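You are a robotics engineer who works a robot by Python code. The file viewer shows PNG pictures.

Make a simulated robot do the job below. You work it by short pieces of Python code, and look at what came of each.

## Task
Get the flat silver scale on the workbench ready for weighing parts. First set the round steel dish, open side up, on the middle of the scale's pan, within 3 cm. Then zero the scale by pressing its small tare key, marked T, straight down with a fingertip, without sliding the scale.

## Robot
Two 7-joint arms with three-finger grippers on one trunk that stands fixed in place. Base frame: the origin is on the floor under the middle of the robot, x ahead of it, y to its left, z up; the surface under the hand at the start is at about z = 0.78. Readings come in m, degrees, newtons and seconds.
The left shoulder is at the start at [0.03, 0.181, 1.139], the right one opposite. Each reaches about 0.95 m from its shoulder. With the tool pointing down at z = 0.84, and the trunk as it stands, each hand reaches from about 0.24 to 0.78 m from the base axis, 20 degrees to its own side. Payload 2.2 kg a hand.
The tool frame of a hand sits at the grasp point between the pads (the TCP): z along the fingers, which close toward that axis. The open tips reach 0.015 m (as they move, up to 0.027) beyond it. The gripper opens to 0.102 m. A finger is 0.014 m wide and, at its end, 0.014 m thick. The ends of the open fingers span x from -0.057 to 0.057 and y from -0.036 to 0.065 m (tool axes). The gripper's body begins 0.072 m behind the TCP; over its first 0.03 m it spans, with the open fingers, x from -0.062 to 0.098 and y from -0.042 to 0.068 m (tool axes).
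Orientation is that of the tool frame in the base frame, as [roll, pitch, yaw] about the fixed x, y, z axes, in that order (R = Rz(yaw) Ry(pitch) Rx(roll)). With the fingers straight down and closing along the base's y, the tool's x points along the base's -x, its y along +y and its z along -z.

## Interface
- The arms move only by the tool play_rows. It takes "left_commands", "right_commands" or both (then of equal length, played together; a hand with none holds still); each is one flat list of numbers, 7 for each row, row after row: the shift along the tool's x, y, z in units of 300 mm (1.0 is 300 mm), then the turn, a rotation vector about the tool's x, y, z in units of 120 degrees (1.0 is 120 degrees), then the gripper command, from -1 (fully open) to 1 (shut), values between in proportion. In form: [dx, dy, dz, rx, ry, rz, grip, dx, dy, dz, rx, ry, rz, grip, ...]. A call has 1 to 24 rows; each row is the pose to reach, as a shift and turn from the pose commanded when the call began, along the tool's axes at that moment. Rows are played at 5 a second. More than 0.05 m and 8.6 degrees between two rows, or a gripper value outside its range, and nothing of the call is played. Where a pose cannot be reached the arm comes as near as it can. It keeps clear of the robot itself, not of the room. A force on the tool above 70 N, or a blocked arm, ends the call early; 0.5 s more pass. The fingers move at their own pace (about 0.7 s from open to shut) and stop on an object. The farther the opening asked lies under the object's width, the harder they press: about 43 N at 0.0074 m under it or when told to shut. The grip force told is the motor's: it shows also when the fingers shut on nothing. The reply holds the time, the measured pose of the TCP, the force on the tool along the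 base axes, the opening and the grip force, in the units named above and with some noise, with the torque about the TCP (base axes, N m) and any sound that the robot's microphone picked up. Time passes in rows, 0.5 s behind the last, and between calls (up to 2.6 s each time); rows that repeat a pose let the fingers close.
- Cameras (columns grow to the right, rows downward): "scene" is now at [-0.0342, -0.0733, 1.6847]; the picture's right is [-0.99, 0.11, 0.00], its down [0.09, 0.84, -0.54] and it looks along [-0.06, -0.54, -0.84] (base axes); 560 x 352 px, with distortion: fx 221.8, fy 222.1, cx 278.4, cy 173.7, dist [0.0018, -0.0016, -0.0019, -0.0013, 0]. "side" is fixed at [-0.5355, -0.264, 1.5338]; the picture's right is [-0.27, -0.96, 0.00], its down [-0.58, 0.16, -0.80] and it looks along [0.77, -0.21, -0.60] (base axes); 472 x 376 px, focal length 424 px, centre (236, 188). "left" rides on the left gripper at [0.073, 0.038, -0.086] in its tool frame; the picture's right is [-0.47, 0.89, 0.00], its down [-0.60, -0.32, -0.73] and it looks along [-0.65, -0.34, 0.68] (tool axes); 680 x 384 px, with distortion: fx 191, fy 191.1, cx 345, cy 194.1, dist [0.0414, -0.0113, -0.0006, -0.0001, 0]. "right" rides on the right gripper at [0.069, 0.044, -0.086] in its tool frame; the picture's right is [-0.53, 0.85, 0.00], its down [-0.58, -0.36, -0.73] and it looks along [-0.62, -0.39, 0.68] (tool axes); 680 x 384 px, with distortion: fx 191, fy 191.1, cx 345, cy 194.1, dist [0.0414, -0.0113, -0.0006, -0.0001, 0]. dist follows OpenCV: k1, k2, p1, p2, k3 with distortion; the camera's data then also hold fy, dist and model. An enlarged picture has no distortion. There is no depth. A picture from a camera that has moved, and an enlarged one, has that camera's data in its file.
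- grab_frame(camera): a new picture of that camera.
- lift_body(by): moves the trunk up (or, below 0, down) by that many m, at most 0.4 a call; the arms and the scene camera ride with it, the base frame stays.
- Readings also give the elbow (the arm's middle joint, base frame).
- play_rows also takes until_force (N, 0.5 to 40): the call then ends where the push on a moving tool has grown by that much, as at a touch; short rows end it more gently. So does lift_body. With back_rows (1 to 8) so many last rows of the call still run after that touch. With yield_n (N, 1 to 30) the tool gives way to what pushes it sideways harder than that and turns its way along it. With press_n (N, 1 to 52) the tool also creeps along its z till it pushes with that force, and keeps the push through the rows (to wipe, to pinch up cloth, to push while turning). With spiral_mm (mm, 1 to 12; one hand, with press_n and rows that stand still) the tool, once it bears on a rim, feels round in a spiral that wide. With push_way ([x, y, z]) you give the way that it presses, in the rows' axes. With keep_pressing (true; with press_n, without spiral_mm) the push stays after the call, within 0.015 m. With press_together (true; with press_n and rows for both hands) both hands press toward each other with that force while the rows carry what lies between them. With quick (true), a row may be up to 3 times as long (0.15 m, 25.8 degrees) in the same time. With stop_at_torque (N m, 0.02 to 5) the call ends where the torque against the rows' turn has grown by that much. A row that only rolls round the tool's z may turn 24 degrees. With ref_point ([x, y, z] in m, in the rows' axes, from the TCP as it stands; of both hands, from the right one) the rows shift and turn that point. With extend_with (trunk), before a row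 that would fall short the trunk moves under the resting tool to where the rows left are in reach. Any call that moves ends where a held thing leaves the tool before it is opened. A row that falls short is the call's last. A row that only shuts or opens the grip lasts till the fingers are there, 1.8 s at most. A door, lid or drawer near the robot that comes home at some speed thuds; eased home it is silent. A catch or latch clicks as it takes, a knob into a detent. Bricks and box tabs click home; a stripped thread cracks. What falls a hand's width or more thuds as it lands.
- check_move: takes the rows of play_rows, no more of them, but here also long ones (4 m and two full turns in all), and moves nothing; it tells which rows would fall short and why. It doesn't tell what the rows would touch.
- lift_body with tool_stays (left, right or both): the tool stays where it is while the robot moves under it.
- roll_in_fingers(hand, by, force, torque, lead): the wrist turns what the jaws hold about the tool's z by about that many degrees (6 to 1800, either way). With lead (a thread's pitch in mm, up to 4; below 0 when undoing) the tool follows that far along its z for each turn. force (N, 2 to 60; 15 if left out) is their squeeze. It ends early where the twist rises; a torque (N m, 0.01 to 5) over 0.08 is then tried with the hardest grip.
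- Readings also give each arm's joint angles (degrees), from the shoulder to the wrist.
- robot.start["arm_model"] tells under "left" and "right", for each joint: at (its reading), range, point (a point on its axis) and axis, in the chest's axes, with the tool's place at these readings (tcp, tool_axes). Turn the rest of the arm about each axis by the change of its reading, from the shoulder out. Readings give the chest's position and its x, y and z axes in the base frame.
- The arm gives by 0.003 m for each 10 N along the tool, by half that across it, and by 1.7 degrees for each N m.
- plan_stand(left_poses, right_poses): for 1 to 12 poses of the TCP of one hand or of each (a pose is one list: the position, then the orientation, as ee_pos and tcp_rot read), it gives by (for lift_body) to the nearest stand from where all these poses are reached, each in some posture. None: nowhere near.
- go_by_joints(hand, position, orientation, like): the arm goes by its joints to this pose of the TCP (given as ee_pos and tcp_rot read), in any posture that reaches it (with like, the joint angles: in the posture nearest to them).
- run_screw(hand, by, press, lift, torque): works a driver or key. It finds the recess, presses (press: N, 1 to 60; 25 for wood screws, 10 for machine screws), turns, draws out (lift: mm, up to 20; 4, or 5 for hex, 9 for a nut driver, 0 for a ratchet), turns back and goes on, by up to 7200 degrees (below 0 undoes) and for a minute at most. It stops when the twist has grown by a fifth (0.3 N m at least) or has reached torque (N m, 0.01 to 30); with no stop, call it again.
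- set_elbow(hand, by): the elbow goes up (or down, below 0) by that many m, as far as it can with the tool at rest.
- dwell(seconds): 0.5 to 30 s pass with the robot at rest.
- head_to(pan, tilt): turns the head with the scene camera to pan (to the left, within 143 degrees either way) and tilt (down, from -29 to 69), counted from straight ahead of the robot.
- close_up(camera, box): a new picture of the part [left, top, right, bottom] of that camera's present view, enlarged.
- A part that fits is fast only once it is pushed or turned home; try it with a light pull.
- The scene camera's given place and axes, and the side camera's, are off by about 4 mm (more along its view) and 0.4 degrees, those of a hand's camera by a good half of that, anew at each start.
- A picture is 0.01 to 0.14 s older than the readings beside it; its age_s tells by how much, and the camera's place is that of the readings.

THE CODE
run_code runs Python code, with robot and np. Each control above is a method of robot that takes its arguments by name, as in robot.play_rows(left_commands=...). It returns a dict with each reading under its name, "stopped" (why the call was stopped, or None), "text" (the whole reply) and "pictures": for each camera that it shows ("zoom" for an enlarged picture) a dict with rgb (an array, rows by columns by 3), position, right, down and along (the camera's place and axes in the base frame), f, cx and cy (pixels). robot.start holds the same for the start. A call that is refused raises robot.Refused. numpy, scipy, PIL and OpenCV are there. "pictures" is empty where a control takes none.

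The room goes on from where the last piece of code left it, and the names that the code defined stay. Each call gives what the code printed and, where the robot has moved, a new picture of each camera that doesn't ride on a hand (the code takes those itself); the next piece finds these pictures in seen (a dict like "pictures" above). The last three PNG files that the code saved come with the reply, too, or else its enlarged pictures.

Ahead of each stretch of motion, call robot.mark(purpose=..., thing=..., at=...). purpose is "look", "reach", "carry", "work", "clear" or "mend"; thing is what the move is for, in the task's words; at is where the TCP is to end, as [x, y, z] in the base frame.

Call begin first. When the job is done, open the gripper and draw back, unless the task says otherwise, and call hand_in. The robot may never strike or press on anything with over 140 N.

Request:
begin()

```text
The code runs in /workdir/runs/start0.
t: 0.0
left_ee_pos: [0.49, -0.0798, 1.0911]
left_tcp_rot: [179.8, 0.2, -179.9]
left_force: [-0.3, 0.5, -0.3]
left_torque: [0.01, -0.02, 0.01]
left_opening: 0.1001
left_grasp_force: 0.1
left_joint angles: [-33.8, 34.0, 7.2, 87.8, -18.6, 63.6, 44.0]
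left_elbow: [0.2432, 0.1375, 1.4433]
right_ee_pos: [0.1665, -0.5883, 1.0652]
right_tcp_rot: [179.8, 0.0, -179.9]
right_force: [0.0, -0.1, -0.9]
right_torque: [-0.01, -0.01, -0.01]
right_opening: 0.0995
right_grasp_force: 0.0
right_joint angles: [67.7, -7.6, 8.3, 109.9, -9.6, 51.1, -62.9]
right_elbow: [0.0322, -0.3215, 1.4845]
trunk travel left (down, up): [-0.223, 0.317]
chest position: [0.0038, -0.0023, 1.1387]
chest axes: [[1.0, -0.0004, -0.002], [0.0004, 1.0, 0.0019], [0.002, -0.0019, 1.0]]
head pan, tilt: [-96.3, 57.1]
at 0 s; pictures: scene, side
```

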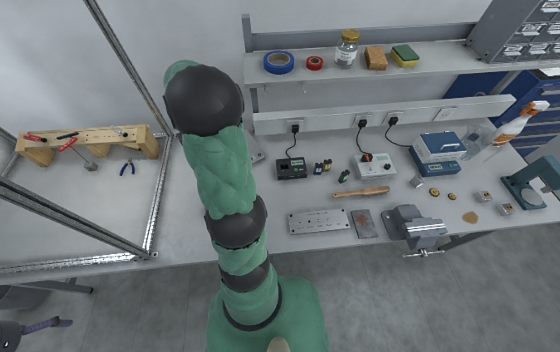

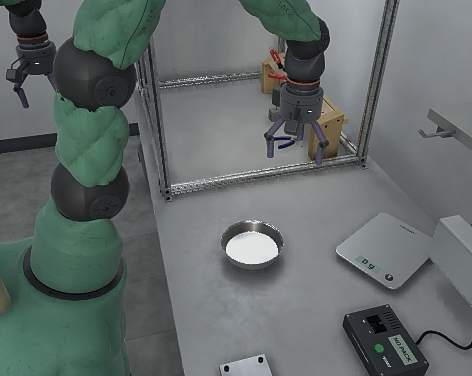

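```python
from PIL import Image
import json
print(robot.start.keys())
for k,p in robot.start['pictures'].items():
    print(k,{a:b for a,b in p.items() if a!='rgb'})
print(robot.start['arm_model'])
r=robot.grab_frame(camera='right')
print(r['text'])
pr0=r['pictures']['right']
print({a:b for a,b in pr0.items() if a!='rgb'})
Image.fromarray(pr0['rgb']).resize((1360,768),Image.LANCZOS).save('r0.png')
z1=robot.close_up(camera='side',box=[205,200,305,290])['pictures']['zoom']
z2=robot.close_up(camera='side',box=[325,200,445,300])['pictures']['zoom']
for z in (z1,z2): print({a:b for a,b in z.items() if a!='rgb'},z['rgb'].shape)
Image.fromarray(z1['rgb']).save('z1.png');Image.fromarray(z2['rgb']).save('z2.png')
```

```text
dict_keys(['stopped', 'text', 't', 'left_ee_pos', 'left_tcp_rot', 'left_force', 'left_torque', 'left_opening', 'left_grasp_force', 'left_joint angles', 'left_elbow', 'right_ee_pos', 'right_tcp_rot', 'right_force', 'right_torque', 'right_opening', 'right_grasp_force', 'right_joint angles', 'right_elbow', 'trunk travel left (down, up)', 'chest position', 'chest axes', 'head pan, tilt', 'pictures', 'arm_model'])
scene {'position': array([-0.0342, -0.0733,  1.6847]), 'right': array([-0.994 ,  0.1095,  0.0022]), 'down': array([ 0.0908,  0.8355, -0.5419]), 'along': array([-0.0612, -0.5385, -0.8404]), 'f': 221.8, 'cx': 278.4, 'cy': 173.7, 'fy': 222.1, 'dist': array([ 0.0018, -0.0016, -0.0019, -0.0013,  0.    ]), 'model': 'radial', 'age_s': 0.034}
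right {'position': array([ 0.0968, -0.544 ,  1.1515]), 'right': array([0.5346, 0.8452, 0.0011]), 'down': array([ 0.5767, -0.3658,  0.7304]), 'along': array([ 0.6177, -0.3899, -0.683 ]), 'f': 191.0, 'cx': 345.0, 'cy': 194.1, 'fy': 191.1, 'dist': array([ 0.0414, -0.0113, -0.0006, -0.0001,  0.    ]), 'model': 'radial', 'age_s': 0.044}
left {'position': array([ 0.4152, -0.0411,  1.1767]), 'right': array([0.4644, 0.8856, 0.0017]), 'down': array([ 0.6034, -0.3179,  0.7313]), 'along': array([ 0.6482, -0.3387, -0.682 ]), 'f': 191.0, 'cx': 345.0, 'cy': 194.1, 'fy': 191.1, 'dist': array([ 0.0414, -0.0113, -0.0006, -0.0001,  0.    ]), 'model': 'radial', 'age_s': 0.054}
side {'position': array([-0.5355, -0.264 ,  1.5338]), 'right': array([-0.2659, -0.964 ,  0.    ]), 'down': array([-0.5828,  0.1608, -0.7966]), 'along': array([ 0.7679, -0.2118, -0.6046]), 'f': 423.9, 'cx': 236.0, 'cy': 188.0, 'age_s': 0.049}
{'left': {'at': [-33.85, 33.99, 7.19, 87.76, -18.6, 63.63, 43.99], 'range': [[-129.0, 129.0], [-84.0, 118.0], [-26.0, 95.0], [2.0, 147.0], [-164.0, 164.0], [-115.0, 115.0], [-172.0, 172.0]], 'point': [[0.028, 0.1256, -0.1562], [0.0277, 0.1834, 0.0011], [0.1143, 0.1822, 0.167], [0.2401, 0.1427, 0.3052], [0.3314, 0.0715, 0.289], [0.4835, -0.075, 0.1858], [0.4838, -0.0752, 0.1158]], 'axis': [[-0.0019, 0.3447, 0.9387], [0.5575, 0.7797, -0.2851], [0.5575, 0.7797, -0.2851], [0.5575, 0.7797, -0.2851], [-0.6469, 0.6233, 0.4394], [0.6944, 0.7196, 0.0015], [-0.0049, 0.0026, 1.0]], 'slides': [False, False, False, False, False, False, False], 'tcp': [0.4846, -0.0756, -0.0427], 'tool_axes': [[-1.0, -0.0003, -0.0049], [-0.0003, 1.0, -0.0026], [0.0049, -0.0026, -1.0]]}, 'right': {'at': [67.74, -7.6, 8.33, 109.88, -9.57, 51.05, -62.93], 'range': [[-129.0, 129.0], [-84.0, 118.0], [-26.0, 95.0], [2.0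, 147.0], [-164.0, 164.0], [-115.0, 115.0], [-172.0, 172.0]], 'point': [[0.028, -0.122, -0.1557], [0.0277, -0.1791, 0.0017], [0.0179, -0.2209, 0.184], [0.0329, -0.3197, 0.3468], [0.0773, -0.4202, 0.3068], [0.1609, -0.5834, 0.1598], [0.1611, -0.5836, 0.0898]], 'axis': [[0.0019, 0.3411, -0.94], [0.9252, 0.3561, 0.1311], [0.9252, 0.3561, 0.1311], [0.9252, 0.3561, 0.1311], [0.3559, -0.6942, -0.6256], [0.8904, 0.4551, 0.0015], [0.0031, -0.0028, -1.0]], 'slides': [False, False, False, False, False, False, False], 'tcp': [0.1616, -0.584, -0.0687], 'tool_axes': [[-1.0, 0.0001, -0.0031], [0.0001, 1.0, -0.0028], [0.0031, -0.0028, -1.0]]}}
taken
{'position': array([ 0.0968, -0.544 ,  1.1515]), 'right': array([0.5346, 0.8452, 0.0011]), 'down': array([ 0.5767, -0.3658,  0.7304]), 'along': array([ 0.6177, -0.3899, -0.683 ]), 'f': 191.0, 'cx': 345.0, 'cy': 194.1, 'fy': 191.1, 'dist': array([ 0.0414, -0.0113, -0.0006, -0.0001,  0.    ]), 'model': 'radial', 'age_s': 0.044}
{'position': array([-0.5355, -0.264 ,  1.5338]), 'right': array([-0.2659, -0.964 ,  0.    ]), 'down': array([-0.5828,  0.1608, -0.7966]), 'along': array([ 0.7679, -0.2118, -0.6046]), 'f': 1770.9, 'cx': 156.6, 'cy': -50.1, 'age_s': 0.049} (376, 472, 3)
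{'position': array([-0.5355, -0.264 ,  1.5338]), 'right': array([-0.2659, -0.964 ,  0.    ]), 'down': array([-0.5828,  0.1608, -0.7966]), 'along': array([ 0.7679, -0.2118, -0.6046]), 'f': 1593.8, 'cx': -324.2, 'cy': -45.1, 'age_s': 0.049} (376, 472, 3)
at 0 s; pictures: r0.png, z1.png, z2.png
```

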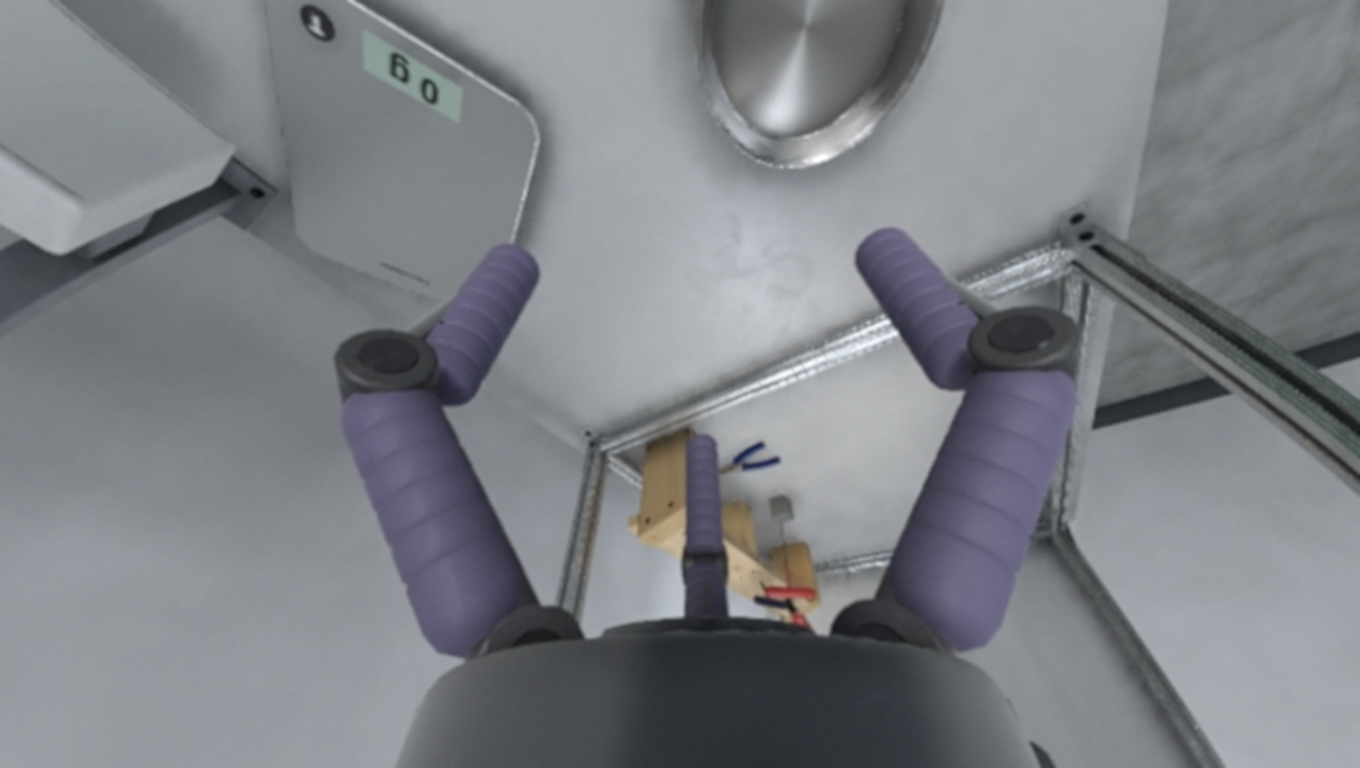

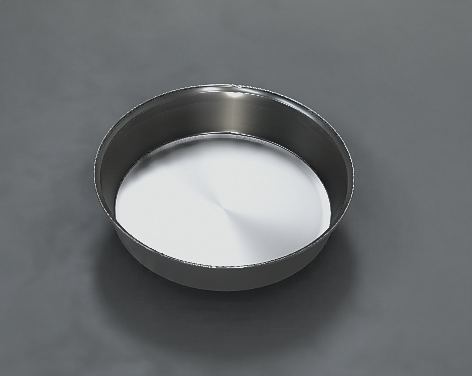

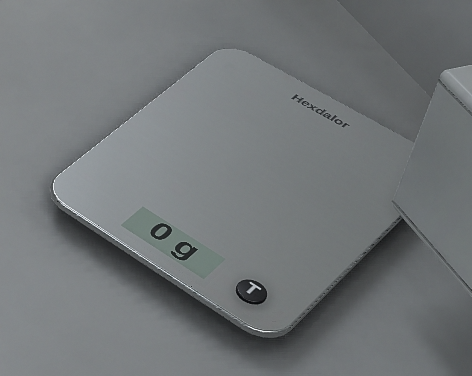

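```python
import cv2
from scipy.spatial.transform import Rotation as Rot
from scipy.optimize import least_squares
def ray(p,u,v):
    f=p['f'];fy=p.get('fy',f)
    if 'dist' in p and p['dist'] is not None:
        K=np.array([[f,0,p['cx']],[0,fy,p['cy']],[0,0,1.]])
        x,y=cv2.undistortPointsIter(np.array([[[u,v]]],float),K,np.array(p['dist'],float),None,None,(3,100,1e-9))[0,0]
    else: x=(u-p['cx'])/f;y=(v-p['cy'])/fy
    d=x*np.array(p['right'])+y*np.array(p['down'])+np.array(p['along'])
    return np.array(p['position']),d/np.linalg.norm(d)
def onz(p,u,v,z):
    o,d=ray(p,u,v);return o+d*(z-o[2])/d[2]
def proj(p,X):
    X=np.atleast_2d(X)-p['position'];z=X@p['along'];x=X@p['right']/z;y=X@p['down']/z
    if 'dist' in p and p['dist'] is not None:
        k1,k2,p1,p2,k3=p['dist'];r2=x*x+y*y;s=1+k1*r2+k2*r2*r2
        x,y=x*s+2*p1*x*y+p2*(r2+2*x*x),y*s+p1*(r2+2*y*y)+2*p2*x*y
    return np.stack([p['cx']+p['f']*x,p['cy']+p.get('fy',p['f'])*y],1)
def tri(obs):
    A=np.zeros((3,3));b=np.zeros(3);rs=[]
    for p,u,v in obs:
        o,d=ray(p,u,v);M=np.eye(3)-np.outer(d,d);A+=M;b+=M@o;rs.append((o,M))
    X=np.linalg.solve(A,b);return X,[np.linalg.norm(M@(X-o)) for o,M in rs]
def zoom(cam,box,name=None,s=1):
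    z=robot.close_up(camera=cam,box=box)['pictures']['zoom']
    if name:
        im=Image.fromarray(z['rgb']);im.resize((im.width*s,im.height*s),Image.LANCZOS).save(name)
    return z
np.set_printoptions(precision=4,suppress=True)
z3=zoom('right',[70,0,340,155],'z3.png',2)
z4=zoom('right',[330,0,490,90],'z4.png',2)
z5=zoom('side',[213,212,293,276],'z5.png',2)
for z in (z3,z4,z5): print({a:b for a,b in z.items() if a!='rgb'},z['rgb'].shape)
```

```text
{'position': array([ 0.0968, -0.544 ,  1.1515]), 'right': array([0.5346, 0.8452, 0.0011]), 'down': array([ 0.5767, -0.3658,  0.7304]), 'along': array([ 0.6177, -0.3899, -0.683 ]), 'f': 485.5, 'cx': 686.8, 'cy': 480.1, 'age_s': 0.044} (385, 680, 3)
{'position': array([ 0.0968, -0.544 ,  1.1515]), 'right': array([0.5346, 0.8452, 0.0011]), 'down': array([ 0.5767, -0.3658,  0.7304]), 'along': array([ 0.6177, -0.3899, -0.683 ]), 'f': 832.5, 'cx': 64.4, 'cy': 823.0, 'age_s': 0.044} (385, 680, 3)
{'position': array([-0.5355, -0.264 ,  1.5338]), 'right': array([-0.2659, -0.964 ,  0.    ]), 'down': array([-0.5828,  0.1608, -0.7966]), 'along': array([ 0.7679, -0.2118, -0.6046]), 'f': 2490.4, 'cx': 136.1, 'cy': -141.0, 'age_s': 0.049} (376, 472, 3)
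at 0 s; pictures: z3.png, z4.png, z5.png
```

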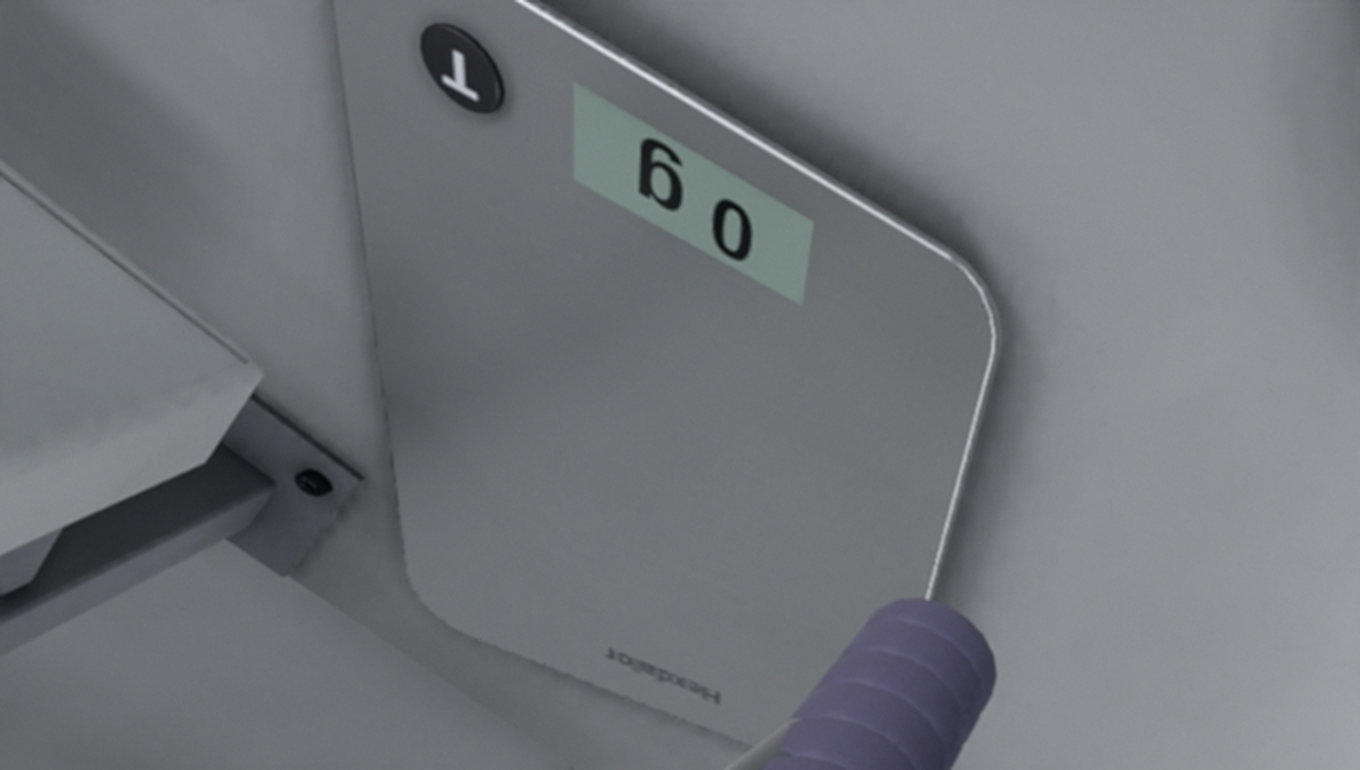

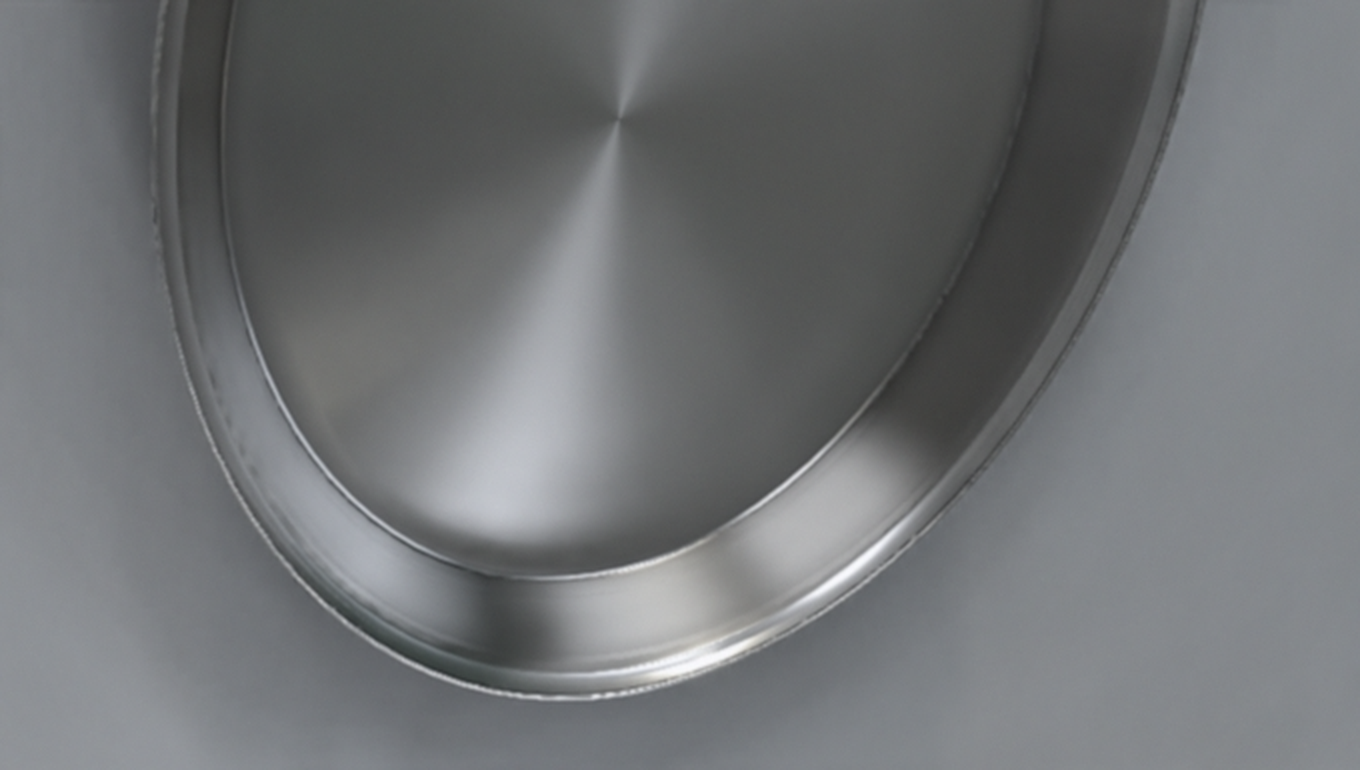

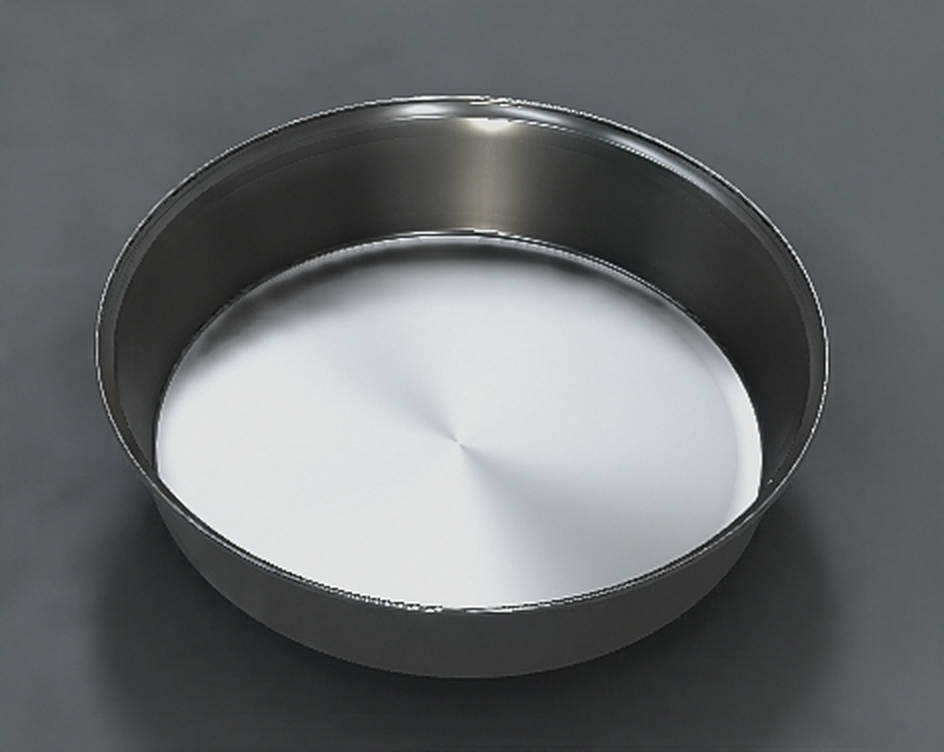

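```python
h=lambda u,v:((u+.5)/2-.5,(v+.5)/2-.5)
print('dish c',tri([(z4,*h(619,119)),(z5,*h(460,443))]))
print('key',tri([(z3,*h(460,68)),(z2,252,290)]))
for a,b in [((574,82),(206,279)),((573,179),(225,258)),((803,304),(141,206)),((813,221),(121,225))]:
    print('disp',tri([(z3,*h(*a)),(z2,*b)]))
rim5=[(95,350),(130,237),(200,170),(300,118),(460,95),(600,116),(700,165),(790,248),(829,355),(800,455),(700,552),(600,594),(470,612),(330,592),(220,540),(130,457)]
rim4=[(160,10),(151,150),(175,340),(235,490),(330,612),(450,682),(570,701),(700,678),(850,597),(1000,448),(1110,275),(1180,110),(1203,10)]
bot5=[(155,440),(200,328),(300,262),(460,233),(600,260),(700,325),(763,450)]
bot4=[(232,10),(222,150),(250,335),(320,465),(430,552),(560,579),(700,542),(860,410),(945,295),(1020,120)]
def fitc(sets,x0):
    def res(x):
        return [np.linalg.norm(onz(p,*h(*q),x[2])[:2]-x[:2])-x[3] for p,pts in sets for q in pts]
    s=least_squares(res,x0);return s.x,np.std(s.fun)
print('rim',fitc([(z5,rim5),(z4,rim4)],[.15,-.5,.81,.07]))
print('bot',fitc([(z5,bot5),(z4,bot4)],[.15,-.5,.78,.06]))
z6=zoom('side',[330,207,440,295],'z6.png',2)
z7=zoom('scene',[200,0,360,200],'z7.png',2)
z8=zoom('side',[250,40,370,180],'z8.png',2)
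```

```text
dish c (array([ 0.1612, -0.4941,  0.7899]), [np.float64(0.0023891582014679696), np.float64(0.0023891582014678755)])
key (array([-0.0118, -0.7659,  0.7975]), [np.float64(0.00012933909133633256), np.float64(0.00012933909133593964)])
disp (array([ 0.0052, -0.7452,  0.7946]), [np.float64(0.0006384166373438401), np.float64(0.0006384166373440963)])
disp (array([ 0.0164, -0.7653,  0.7959]), [np.float64(0.00024425348861815776), np.float64(0.0002442534886179082)])
disp (array([ 0.0705, -0.7378,  0.7945]), [np.float64(7.3494157298103e-05), np.float64(7.349415729808508e-05)])
disp (array([ 0.0591, -0.7172,  0.7944]), [np.float64(0.00045455260877353386), np.float64(0.00045455260877391983)])
rim (array([ 0.1624, -0.494 ,  0.8186,  0.0749]), np.float64(0.001715611952288681))
bot (array([ 0.1631, -0.494 ,  0.7885,  0.0631]), np.float64(0.0017262219907835962))
at 0 s; pictures: z6.png, z7.png, z8.png
```

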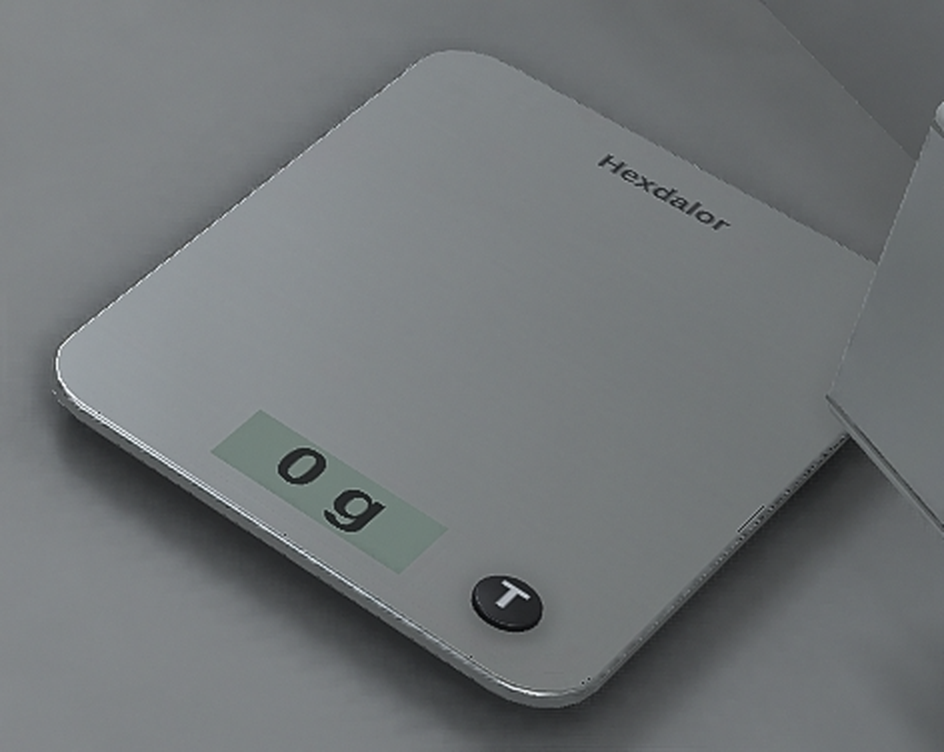

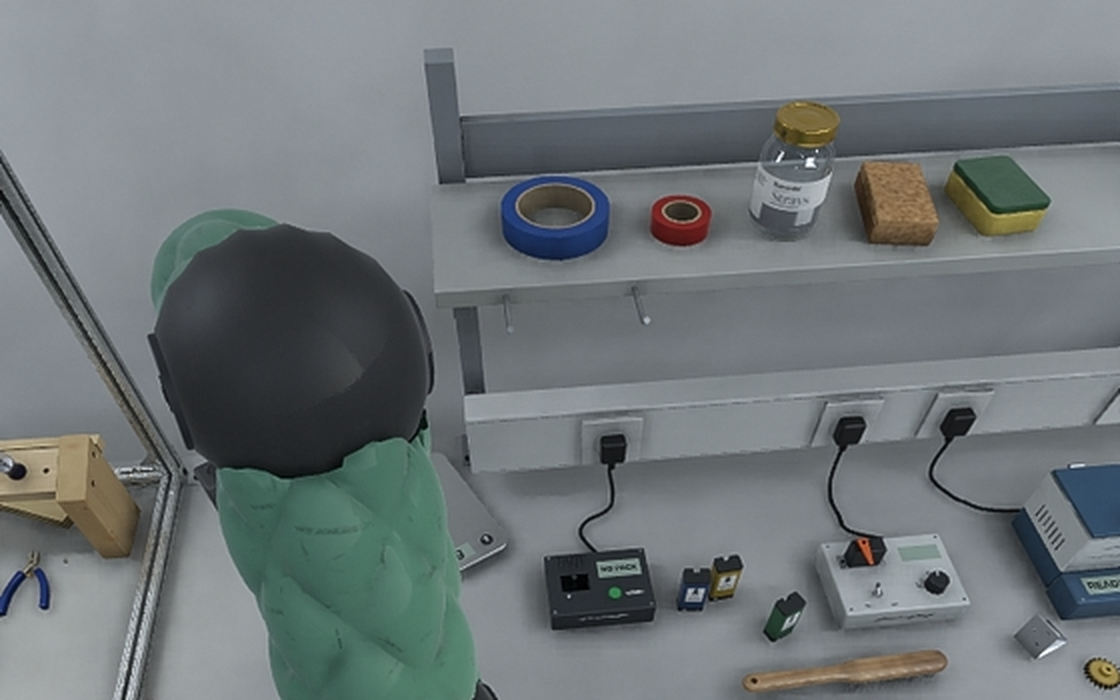

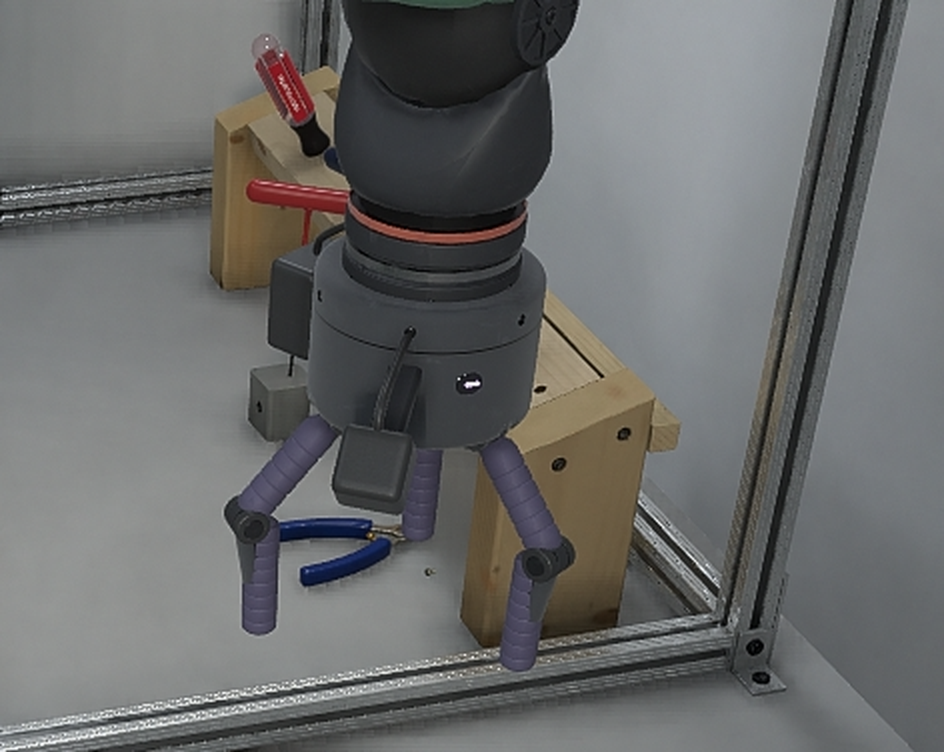

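```python
zs=0.795
E={'left':[(75,332),(200,232),(300,155),(410,67)],'far':[(510,64),(650,141),(800,222),(870,260)],'right':[(835,441),(720,554),(610,665)],'near':[(85,412),(250,517),(400,613),(490,670)]}
L={}
for k,v in E.items():
    P=np.array([onz(z6,*h(*q),zs)[:2] for q in v]);c=P.mean(0);d=np.linalg.svd(P-c)[2][0];L[k]=(c,d);print(k,c,np.degrees(np.arctan2(d[1],d[0])))
def isect(a,b):
    t=np.linalg.solve(np.c_[a[1],-b[1]],b[0]-a[0]);return a[0]+t[0]*a[1]
C=np.array([isect(L[a],L[b]) for a,b in [('near','left'),('left','far'),('far','right'),('right','near')]])
print(C,C.mean(0),[np.linalg.norm(C[i]-C[i-1]) for i in range(4)])
print('key',onz(z6,*h(508,600),.7975),np.linalg.norm(onz(z6,*h(472,598),.7975)-onz(z6,*h(543,604),.7975)))
ps=robot.start['pictures']['side']
# duct corner, shelf corner
print('duct low',tri([(z7,*h(470,472)),(z6,*h(828,398)),(z3,*h(262,374))]))
print('duct top',tri([(z7,*h(466,418)),(ps,440,220)]))
print('shelf',tri([(z7,*h(436,293)),(ps,430,108)]))
print('peg',tri([(z7,*h(510,330)),(ps,421,131)]))
print('post',tri([(pr0,*h(590,438)),(z8,*h(760,678))]), tri([(pr0,*h(1078,218)),(ps,167,198)]))
R0=Rot.from_euler('xyz',robot.start['right_tcp_rot'],degrees=True).as_matrix();p0=np.array(robot.start['right_ee_pos'])
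for a,b in [((884,250),(259,625)),((513,265),(517,661)),((702,443),(418,533))]:
    X,e=tri([(pr0,*h(*a)),(z8,*h(*b))]);print(R0.T@(X-p0),e)
for a in (90,-30,210):
    X=p0+R0@np.array([.057*np.cos(np.radians(a)),.057*np.sin(np.radians(a)),.015]);print(proj(z8,X)*2+.5,proj(pr0,X)*2+.5)
z9=zoom('side',[340,80,472,300],'z9.png',2)
Image.fromarray(robot.start['pictures']['left']['rgb']).resize((1360,768),Image.LANCZOS).save('l0.png')
```

```text
left [ 0.1501 -0.7787] -63.0423132235254
far [ 0.1232 -0.9155] -152.9821847086976
right [-0.0102 -0.8326] 116.8462253937131
near [ 0.0201 -0.7237] -151.84119671120794
[[ 0.1003 -0.6807]
 [ 0.1998 -0.8764]
 [ 0.0505 -0.9526]
 [-0.0472 -0.7596]] [ 0.0759 -0.8174] [np.float64(0.16722784389624756), np.float64(0.2195680632669135), np.float64(0.16761185619475705), np.float64(0.21623895734199305)]
key [-0.0117 -0.7658  0.7975] 0.018211903758566503
duct low (array([ 0.0006, -0.8613,  0.8365]), [np.float64(0.001656999841846848), np.float64(0.002216356039072147), np.float64(0.0006515757479149516)])
duct top (array([-0.0038, -0.8579,  0.943 ]), [np.float64(0.0028854855610669352), np.float64(0.0028854855610668043)])
shelf (array([ 0.0063, -0.754 ,  1.209 ]), [np.float64(0.0007796851709168101), np.float64(0.0007796851709167754)])
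peg (array([-0.0613, -0.6889,  1.2109]), [np.float64(0.00021338161456574674), np.float64(0.00021338161456554375)])
post (array([ 0.4517, -0.9669,  0.7654]), [np.float64(0.006051058882935431), np.float64(0.0060510588829354225)]) (array([ 0.4239, -0.3251,  0.7851]), [np.float64(0.001065949951141138), np.float64(0.001065949951141144)])
[0.0019 0.0593 0.0118] [np.float64(0.002769424004311415), np.float64(0.0027694240043115016)]
[ 0.0485 -0.0308  0.017 ] [np.float64(0.0004942530221458689), np.float64(0.0004942530221459243)]
[-0.0897 -0.0494  0.0423] [np.float64(0.000688492379892909), np.float64(0.0006884923798927119)]
[[257.1658 623.7643]] [[863.4628 249.9185]]
[[511.9031 659.6564]] [[512.3725 263.4516]]
[[413.1349 531.8617]] [[695.3068 436.0804]]
at 0 s; pictures: z9.png, l0.png
```

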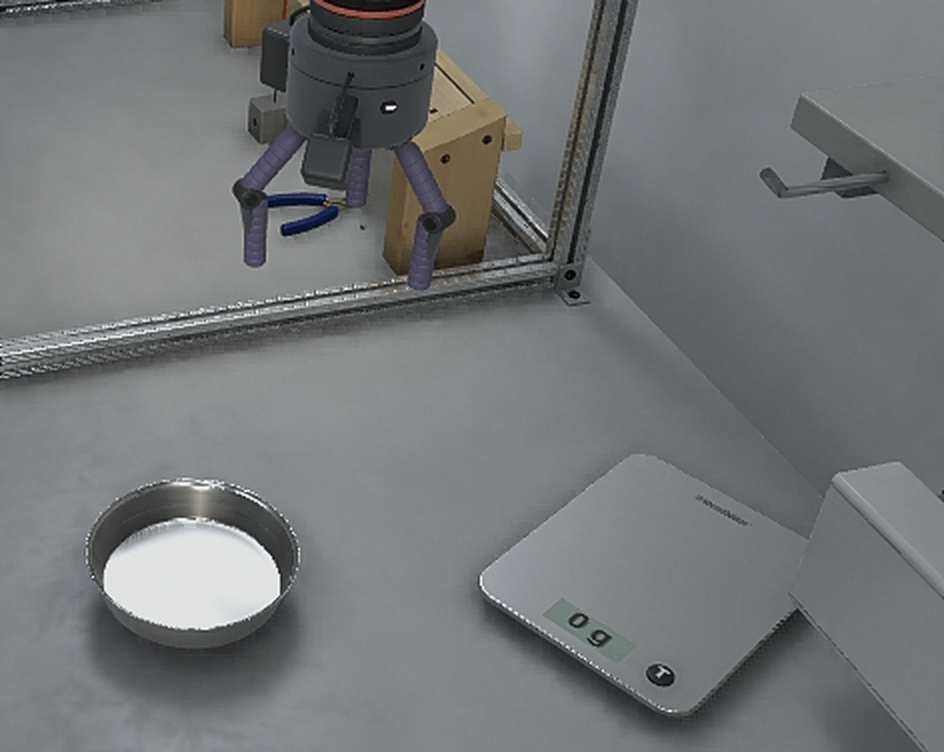

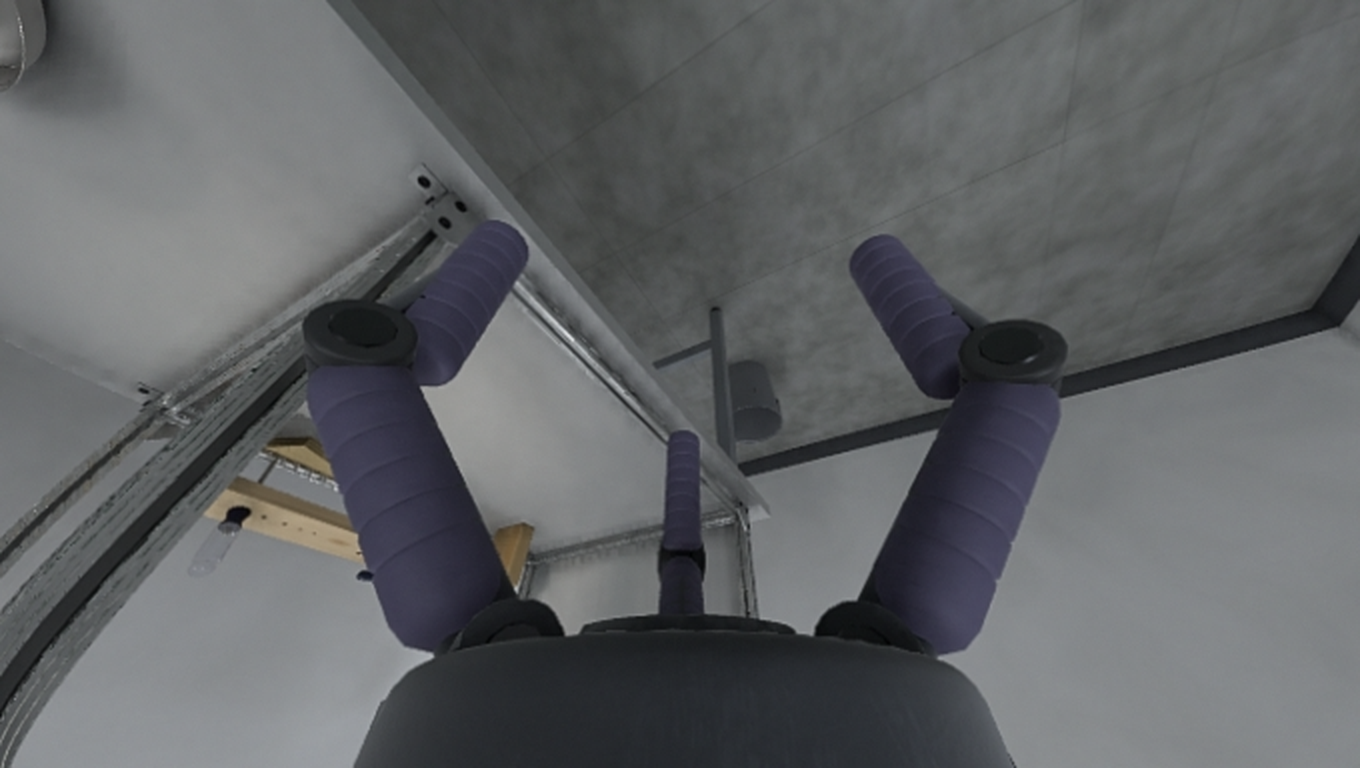

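```python
a1=zoom('right',[490,80,600,142]);a2=zoom('side',[130,165,208,227]);a3=zoom('left',[160,60,270,122]);a4=zoom('scene',[110,225,200,282])
a5=zoom('right',[240,185,350,247]);a6=zoom('side',[325,135,403,197]);a7=zoom('left',[20,165,130,227]);a8=zoom('left',[0,0,110,62]);a9=zoom('scene',[225,130,315,187])
def sheet(ims,name,cols=2,W=680,H=390):
    S=Image.new('RGB',(W*cols,H*((len(ims)+cols-1)//cols)))
    for i,z in enumerate(ims): S.paste(Image.fromarray(z['rgb']),(W*(i%cols),H*(i//cols)))
    S.save(name)
sheet([a1,a2,a3,a4],'s1.png');sheet([a5,a6,a7,a8],'s2.png');sheet([a9],'s3.png',1)
```

```text
at 0 s; pictures: s1.png, s2.png, s3.png
```

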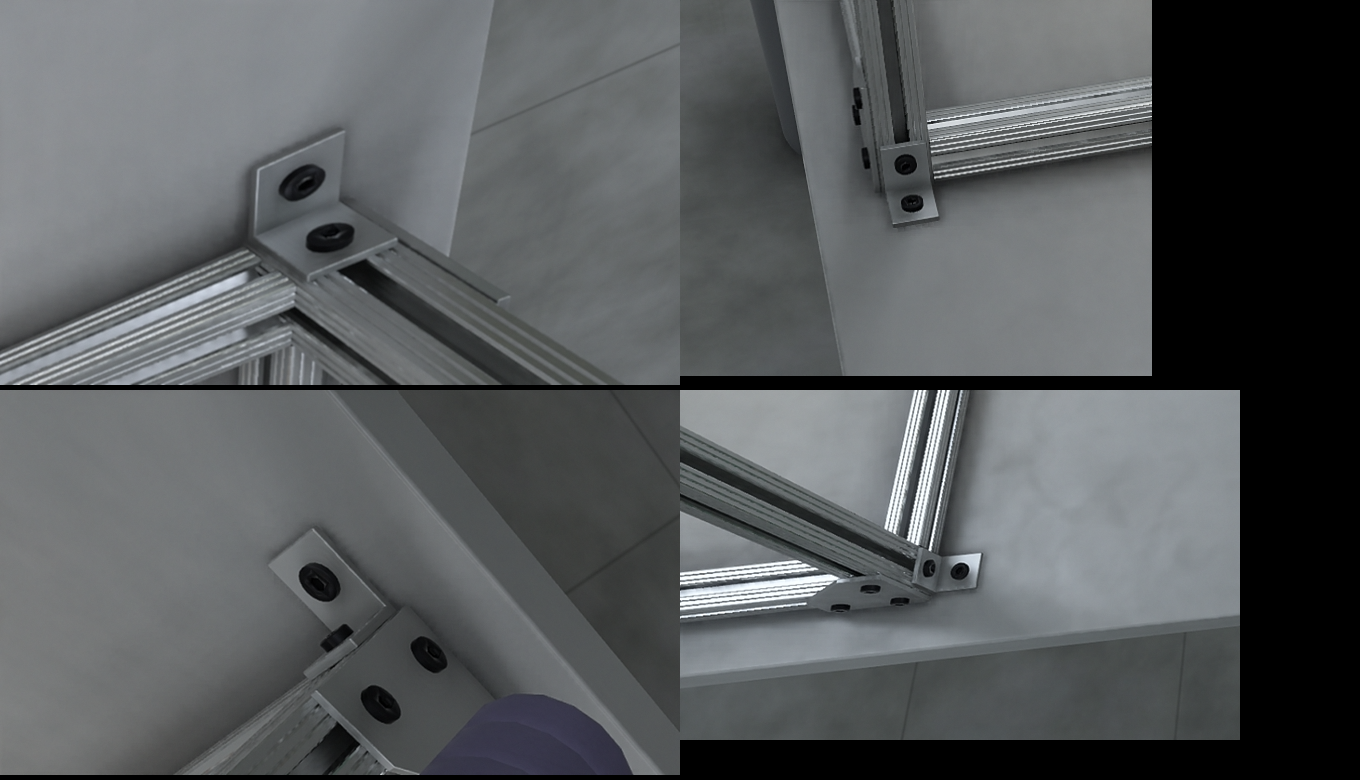

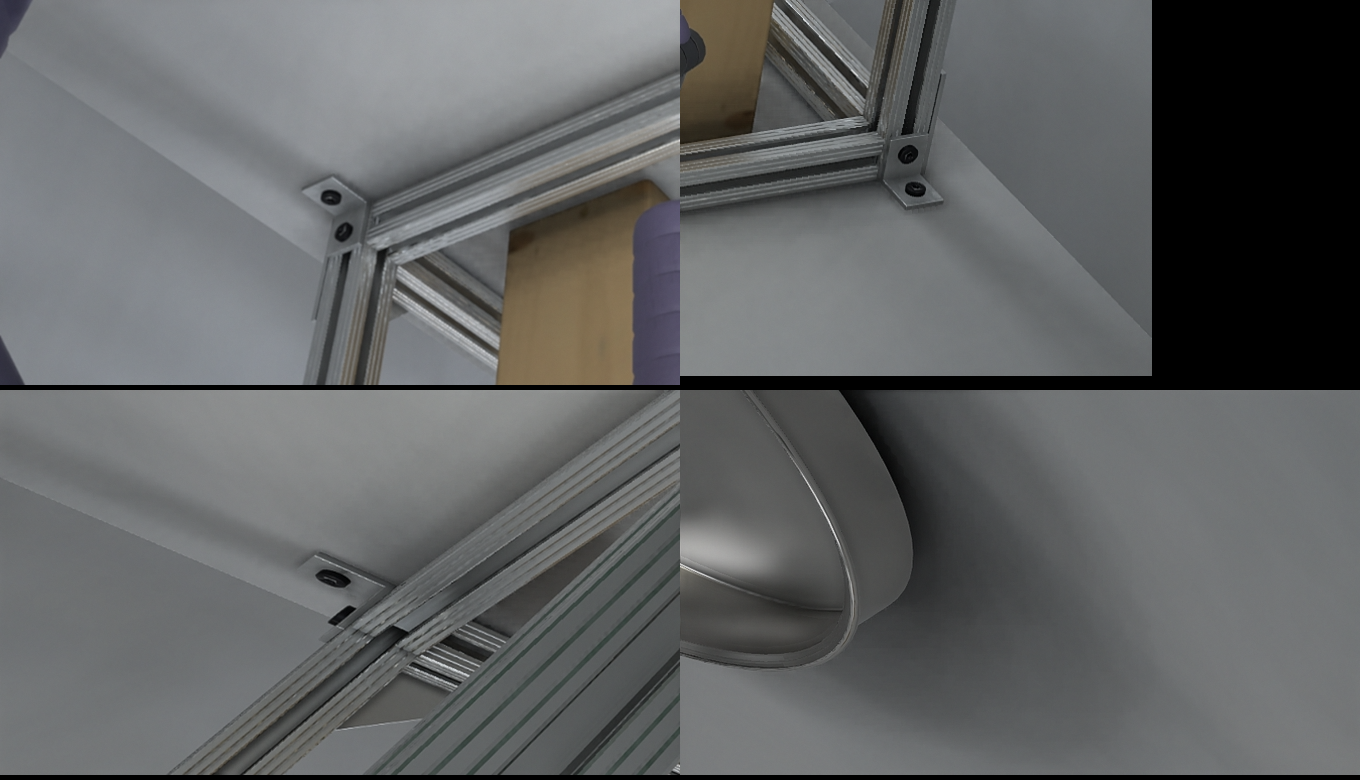

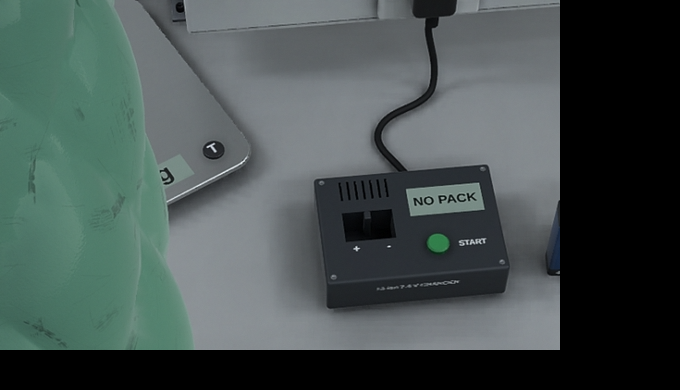

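```python
cams=['right','side','left','scene']
OBS={
'b1':[('right',a1,305,183),('side',a2,232,202),('left',a3,318,193),('scene',a4,280,181)],
'b2':[('right',a1,331,235),('side',a2,225.5,165.5),('scene',a4,251,178)],
'c1':[('right',a1,345,130),('side',a2,213,222),('left',a3,314,139),('scene',a4,297,196)],
'c2':[('right',a1,258,168),('side',a2,259,217),('left',a3,269,175),('scene',a4,301,163)],
'b3':[('right',a5,331,198.5),('side',a6,236,188),('left',a7,331,190)],
'c3':[('right',a5,333,177),('side',a6,225,205),('left',a7,315,165)],
'key':[('right',z3,*h(459,68)),('side',z6,*h(508,600)),('scene',a9,213,149)],
'd1':[('right',z3,*h(574,82)),('side',z6,*h(402,574)),('scene',a9,193,173)],
'd2':[('right',z3,*h(573,179)),('side',z6,*h(447,529)),('scene',a9,180,154)],
'd3':[('right',z3,*h(803,304)),('side',z6,*h(260,410))],
'd4':[('right',z3,*h(813,221)),('side',z6,*h(211,452))],
'dc':[('right',z4,*h(619,119)),('side',z5,*h(460,443))],
}
CIRC={'rim':[('side',z5,[h(*q) for q in rim5]),('right',z4,[h(*q) for q in rim4]),('left',a8,[(70,2),(120,65),(160,138),(178,210),(160,260),(100,278),(30,274)])],
      'bot':[('side',z5,[h(*q) for q in bot5]),('right',z4,[h(*q) for q in bot4])]}
def corr(p,c):
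    q={k:v for k,v in p.items() if k!='rgb'};M=np.c_[p['right'],p['down'],p['along']]
    q['position']=p['position']+M@c[:3];M=M@Rot.from_rotvec(c[3:]).as_matrix();q['right'],q['down'],q['along']=M.T;return q
def BA(c0={'rim':[.162,-.494,.815,.075],'bot':[.162,-.494,.785,.063]}):
    names=list(OBS);cn=list(CIRC)
    x0=np.r_[np.zeros(24),np.concatenate([tri([o[1:] for o in OBS[n]])[0] for n in names]),np.concatenate([c0[n] for n in cn])]
    def res(x):
        cc=dict(zip(cams,x[:24].reshape(4,6)));r=[]
        for k in cams:
            s=(.55 if k in('left','right') else 1)*np.array([.0025,.0025,.005,.0045,.0045,.0045]);r+=list(cc[k]/s)
        for i,n in enumerate(names):
            X=x[24+3*i:27+3*i]
            for k,p,u,v in OBS[n]:
                o,d=ray(corr(p,cc[k]),u,v);r+=list(np.cross(X-o,d)/(.0003+.0004*np.linalg.norm(X-o)))
        b=24+3*len(names)
        for i,n in enumerate(cn):
            c=x[b+4*i:b+4*i+4]
            for k,p,pts in CIRC[n]:
                q=corr(p,cc[k]);r+=[(np.linalg.norm(onz(q,u,v,c[2])[:2]-c[:2])-c[3])/.001 for u,v in pts]
        return np.array(r)
    s=least_squares(res,x0,x_scale=.001);x=s.x;sd=np.sqrt(np.diag(np.linalg.inv(s.jac.T@s.jac)))
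    print('cost',s.cost,len(s.fun));cc=dict(zip(cams,x[:24].reshape(4,6)));P={}
    for k in cams: print(k,cc[k])
    for i,n in enumerate(names): P[n]=x[24+3*i:27+3*i];print(n,P[n],sd[24+3*i:27+3*i])
    b=24+3*len(names)
    for i,n in enumerate(cn): P[n]=x[b+4*i:b+4*i+4];print(n,P[n],sd[b+4*i:b+4*i+4])
    return cc,P
CC,P=BA()
AM=robot.start['arm_model']['right']
def fk(q,st):
    cp=np.array(st['chest position']);CA=np.array(st['chest axes']).T
    R=np.eye(3);t=np.zeros(3);pts=[];axs=[]
    for i in range(7):
        a=np.array(AM['axis'][i]);a/=np.linalg.norm(a);p=np.array(AM['point'][i])
        pts.append(cp+CA@(R@p+t));axs.append(CA@R@a)
        Ri=Rot.from_rotvec(a*np.radians(q[i]-AM['at'][i])).as_matrix();t=R@(p-Ri@p)+t;R=R@Ri
    return cp+CA@(R@np.array(AM['tcp'])+t),CA@R@np.array(AM['tool_axes']).T,np.array(pts),np.array(axs)
def ik(p,R,q0,st):
    rg=np.array(AM['range'])
    def res(q):
        a,b,_,_=fk(q,st);return np.r_[(a-p)*1000,np.degrees(Rot.from_matrix(b@R.T).as_rotvec())*5,(q-q0)*.02]
    s=least_squares(res,np.clip(q0,rg[:,0]+.1,rg[:,1]-.1),bounds=rg.T);return s.x,np.linalg.norm(s.fun[:6])
def ori(phi,tilt):
    o=np.array([np.cos(np.radians(phi)),np.sin(np.radians(phi)),0]);s,c=np.sin(np.radians(tilt)),np.cos(np.radians(tilt))
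    z=-s*o-c*np.array([0,0,1]);y=c*o-s*np.array([0,0,1]);return np.c_[np.cross(y,z),y,z]
def segd(X,a,b):
    t=np.clip((X-a)@(b-a)/((b-a)@(b-a)),0,1);return np.linalg.norm(a+t*(b-a)-X)
OB={'shelf':np.array([.006,-.754,1.18]),'peg':np.array([-.061,-.689,1.19])}
def clr(q,st):
    _,_,pts,ax=fk(q,st);return {k:round(min(segd(v,pts[5],pts[4]),segd(v,pts[5],pts[3])),3) for k,v in OB.items()}
from scipy.spatial.transform import Slerp
st=robot.start
for phi in (30,45,60,90):
    R=ori(phi,17);o=np.array([np.cos(np.radians(phi)),np.sin(np.radians(phi)),0])
    W=[(p0,R0),(np.array([.162,-.494,.82])+.07*o,R),(np.array([.086,-.826,.86])+.07*o,R),(np.array([-.012,-.766,.86]),R)]
    q=np.array(st['right_joint angles']);print('phi',phi)
    for (a,Ra),(b,Rb) in zip(W,W[1:]):
        sl=Slerp([0,1],Rot.from_matrix([Ra,Rb]));m=99
        for s in np.linspace(.1,1,10): q,e=ik(a+s*(b-a),sl(s).as_matrix(),q,st);m=min(m,abs(q[5]))
        print(q.round(),round(e,2),round(m),clr(q,st))
```

```text
cost 9.668379029815421 185
right [-0.0003 -0.0007  0.      0.0035  0.0008  0.0001]
side [-0.0018  0.0006 -0.0014  0.0034 -0.0021 -0.0029]
left [-0.0005  0.0009  0.0004 -0.0011 -0.0003 -0.0012]
scene [-0.0007  0.0005 -0.0014 -0.0015 -0.0028 -0.001 ]
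b1 [ 0.4219 -0.3249  0.788 ] [0.0018 0.0015 0.0024]
b2 [ 0.434  -0.3248  0.8006] [0.002  0.0015 0.0025]
c1 [ 0.4114 -0.3145  0.7854] [0.0018 0.0014 0.0024]
c2 [ 0.4116 -0.3355  0.785 ] [0.0018 0.0015 0.0024]
b3 [ 0.4243 -0.9409  0.7887] [0.0024 0.0034 0.0029]
c3 [ 0.4136 -0.9296  0.7866] [0.0024 0.0033 0.0029]
key [-0.0112 -0.761   0.8036] [0.0016 0.0022 0.0024]
d1 [ 0.0059 -0.7398  0.8013] [0.0016 0.0021 0.0024]
d2 [ 0.0164 -0.7605  0.8017] [0.0016 0.0022 0.0025]
d3 [ 0.0697 -0.7331  0.8011] [0.0016 0.0022 0.0026]
d4 [ 0.0587 -0.7122  0.8014] [0.0016 0.0021 0.0025]
dc [ 0.16   -0.4921  0.7946] [0.0016 0.0016 0.0025]
rim [ 0.1603 -0.4919  0.8242  0.0743] [0.0015 0.0015 0.0021 0.0003]
bot [ 0.1601 -0.4919  0.795   0.063 ] [0.0017 0.0016 0.0024 0.0005]
phi 30
[ 47.  -2.  54. 100. -62.  35.  71.] 0.0 31 {'shelf': np.float64(0.396), 'peg': np.float64(0.384)}
[ 73.  30.  20.  66. -32.  46.   9.] 0.0 34 {'shelf': np.float64(0.184), 'peg': np.float64(0.224)}
[ 88.  21.  24.  77. -29.  33.  -5.] 0.0 33 {'shelf': np.float64(0.088), 'peg': np.float64(0.11)}
phi 45
[ 46. -12.  64. 100. -71.  33.  64.] 0.0 28 {'shelf': np.float64(0.408), 'peg': np.float64(0.389)}
[ 74.  23.  25.  72. -35.  37.  -3.] 0.0 30 {'shelf': np.float64(0.178), 'peg': np.float64(0.214)}
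[ 90.  19.  25.  80. -28.  27. -21.] 0.0 27 {'shelf': np.float64(0.093), 'peg': np.float64(0.104)}
phi 60
[ 47. -24.  76.  99. -78.  30.  54.] 0.0 25 {'shelf': np.float64(0.419), 'peg': np.float64(0.393)}
[ 77.  19.  26.  78. -35.  29. -18.] 0.0 23 {'shelf': np.float64(0.166), 'peg': np.float64(0.198)}
[ 91.  18.  24.  83. -22.  21. -41.] 0.0 21 {'shelf': np.float64(0.097), 'peg': np.float64(0.097)}
phi 90
[ 57. -52.  95. 102. -82.  19.  19.] 0.01 17 {'shelf': np.float64(0.435), 'peg': np.float64(0.398)}
[ 84.  26.   5.  99. -16.  14. -69.] 0.01 7 {'shelf': np.float64(0.13), 'peg': np.float64(0.149)}
[  95.   27.    4.   97.   12.   15. -105.] 0.0 13 {'shelf': np.float64(0.1), 'peg': np.float64(0.074)}
at 0 s; pictures: none, as the robot has not moved
```

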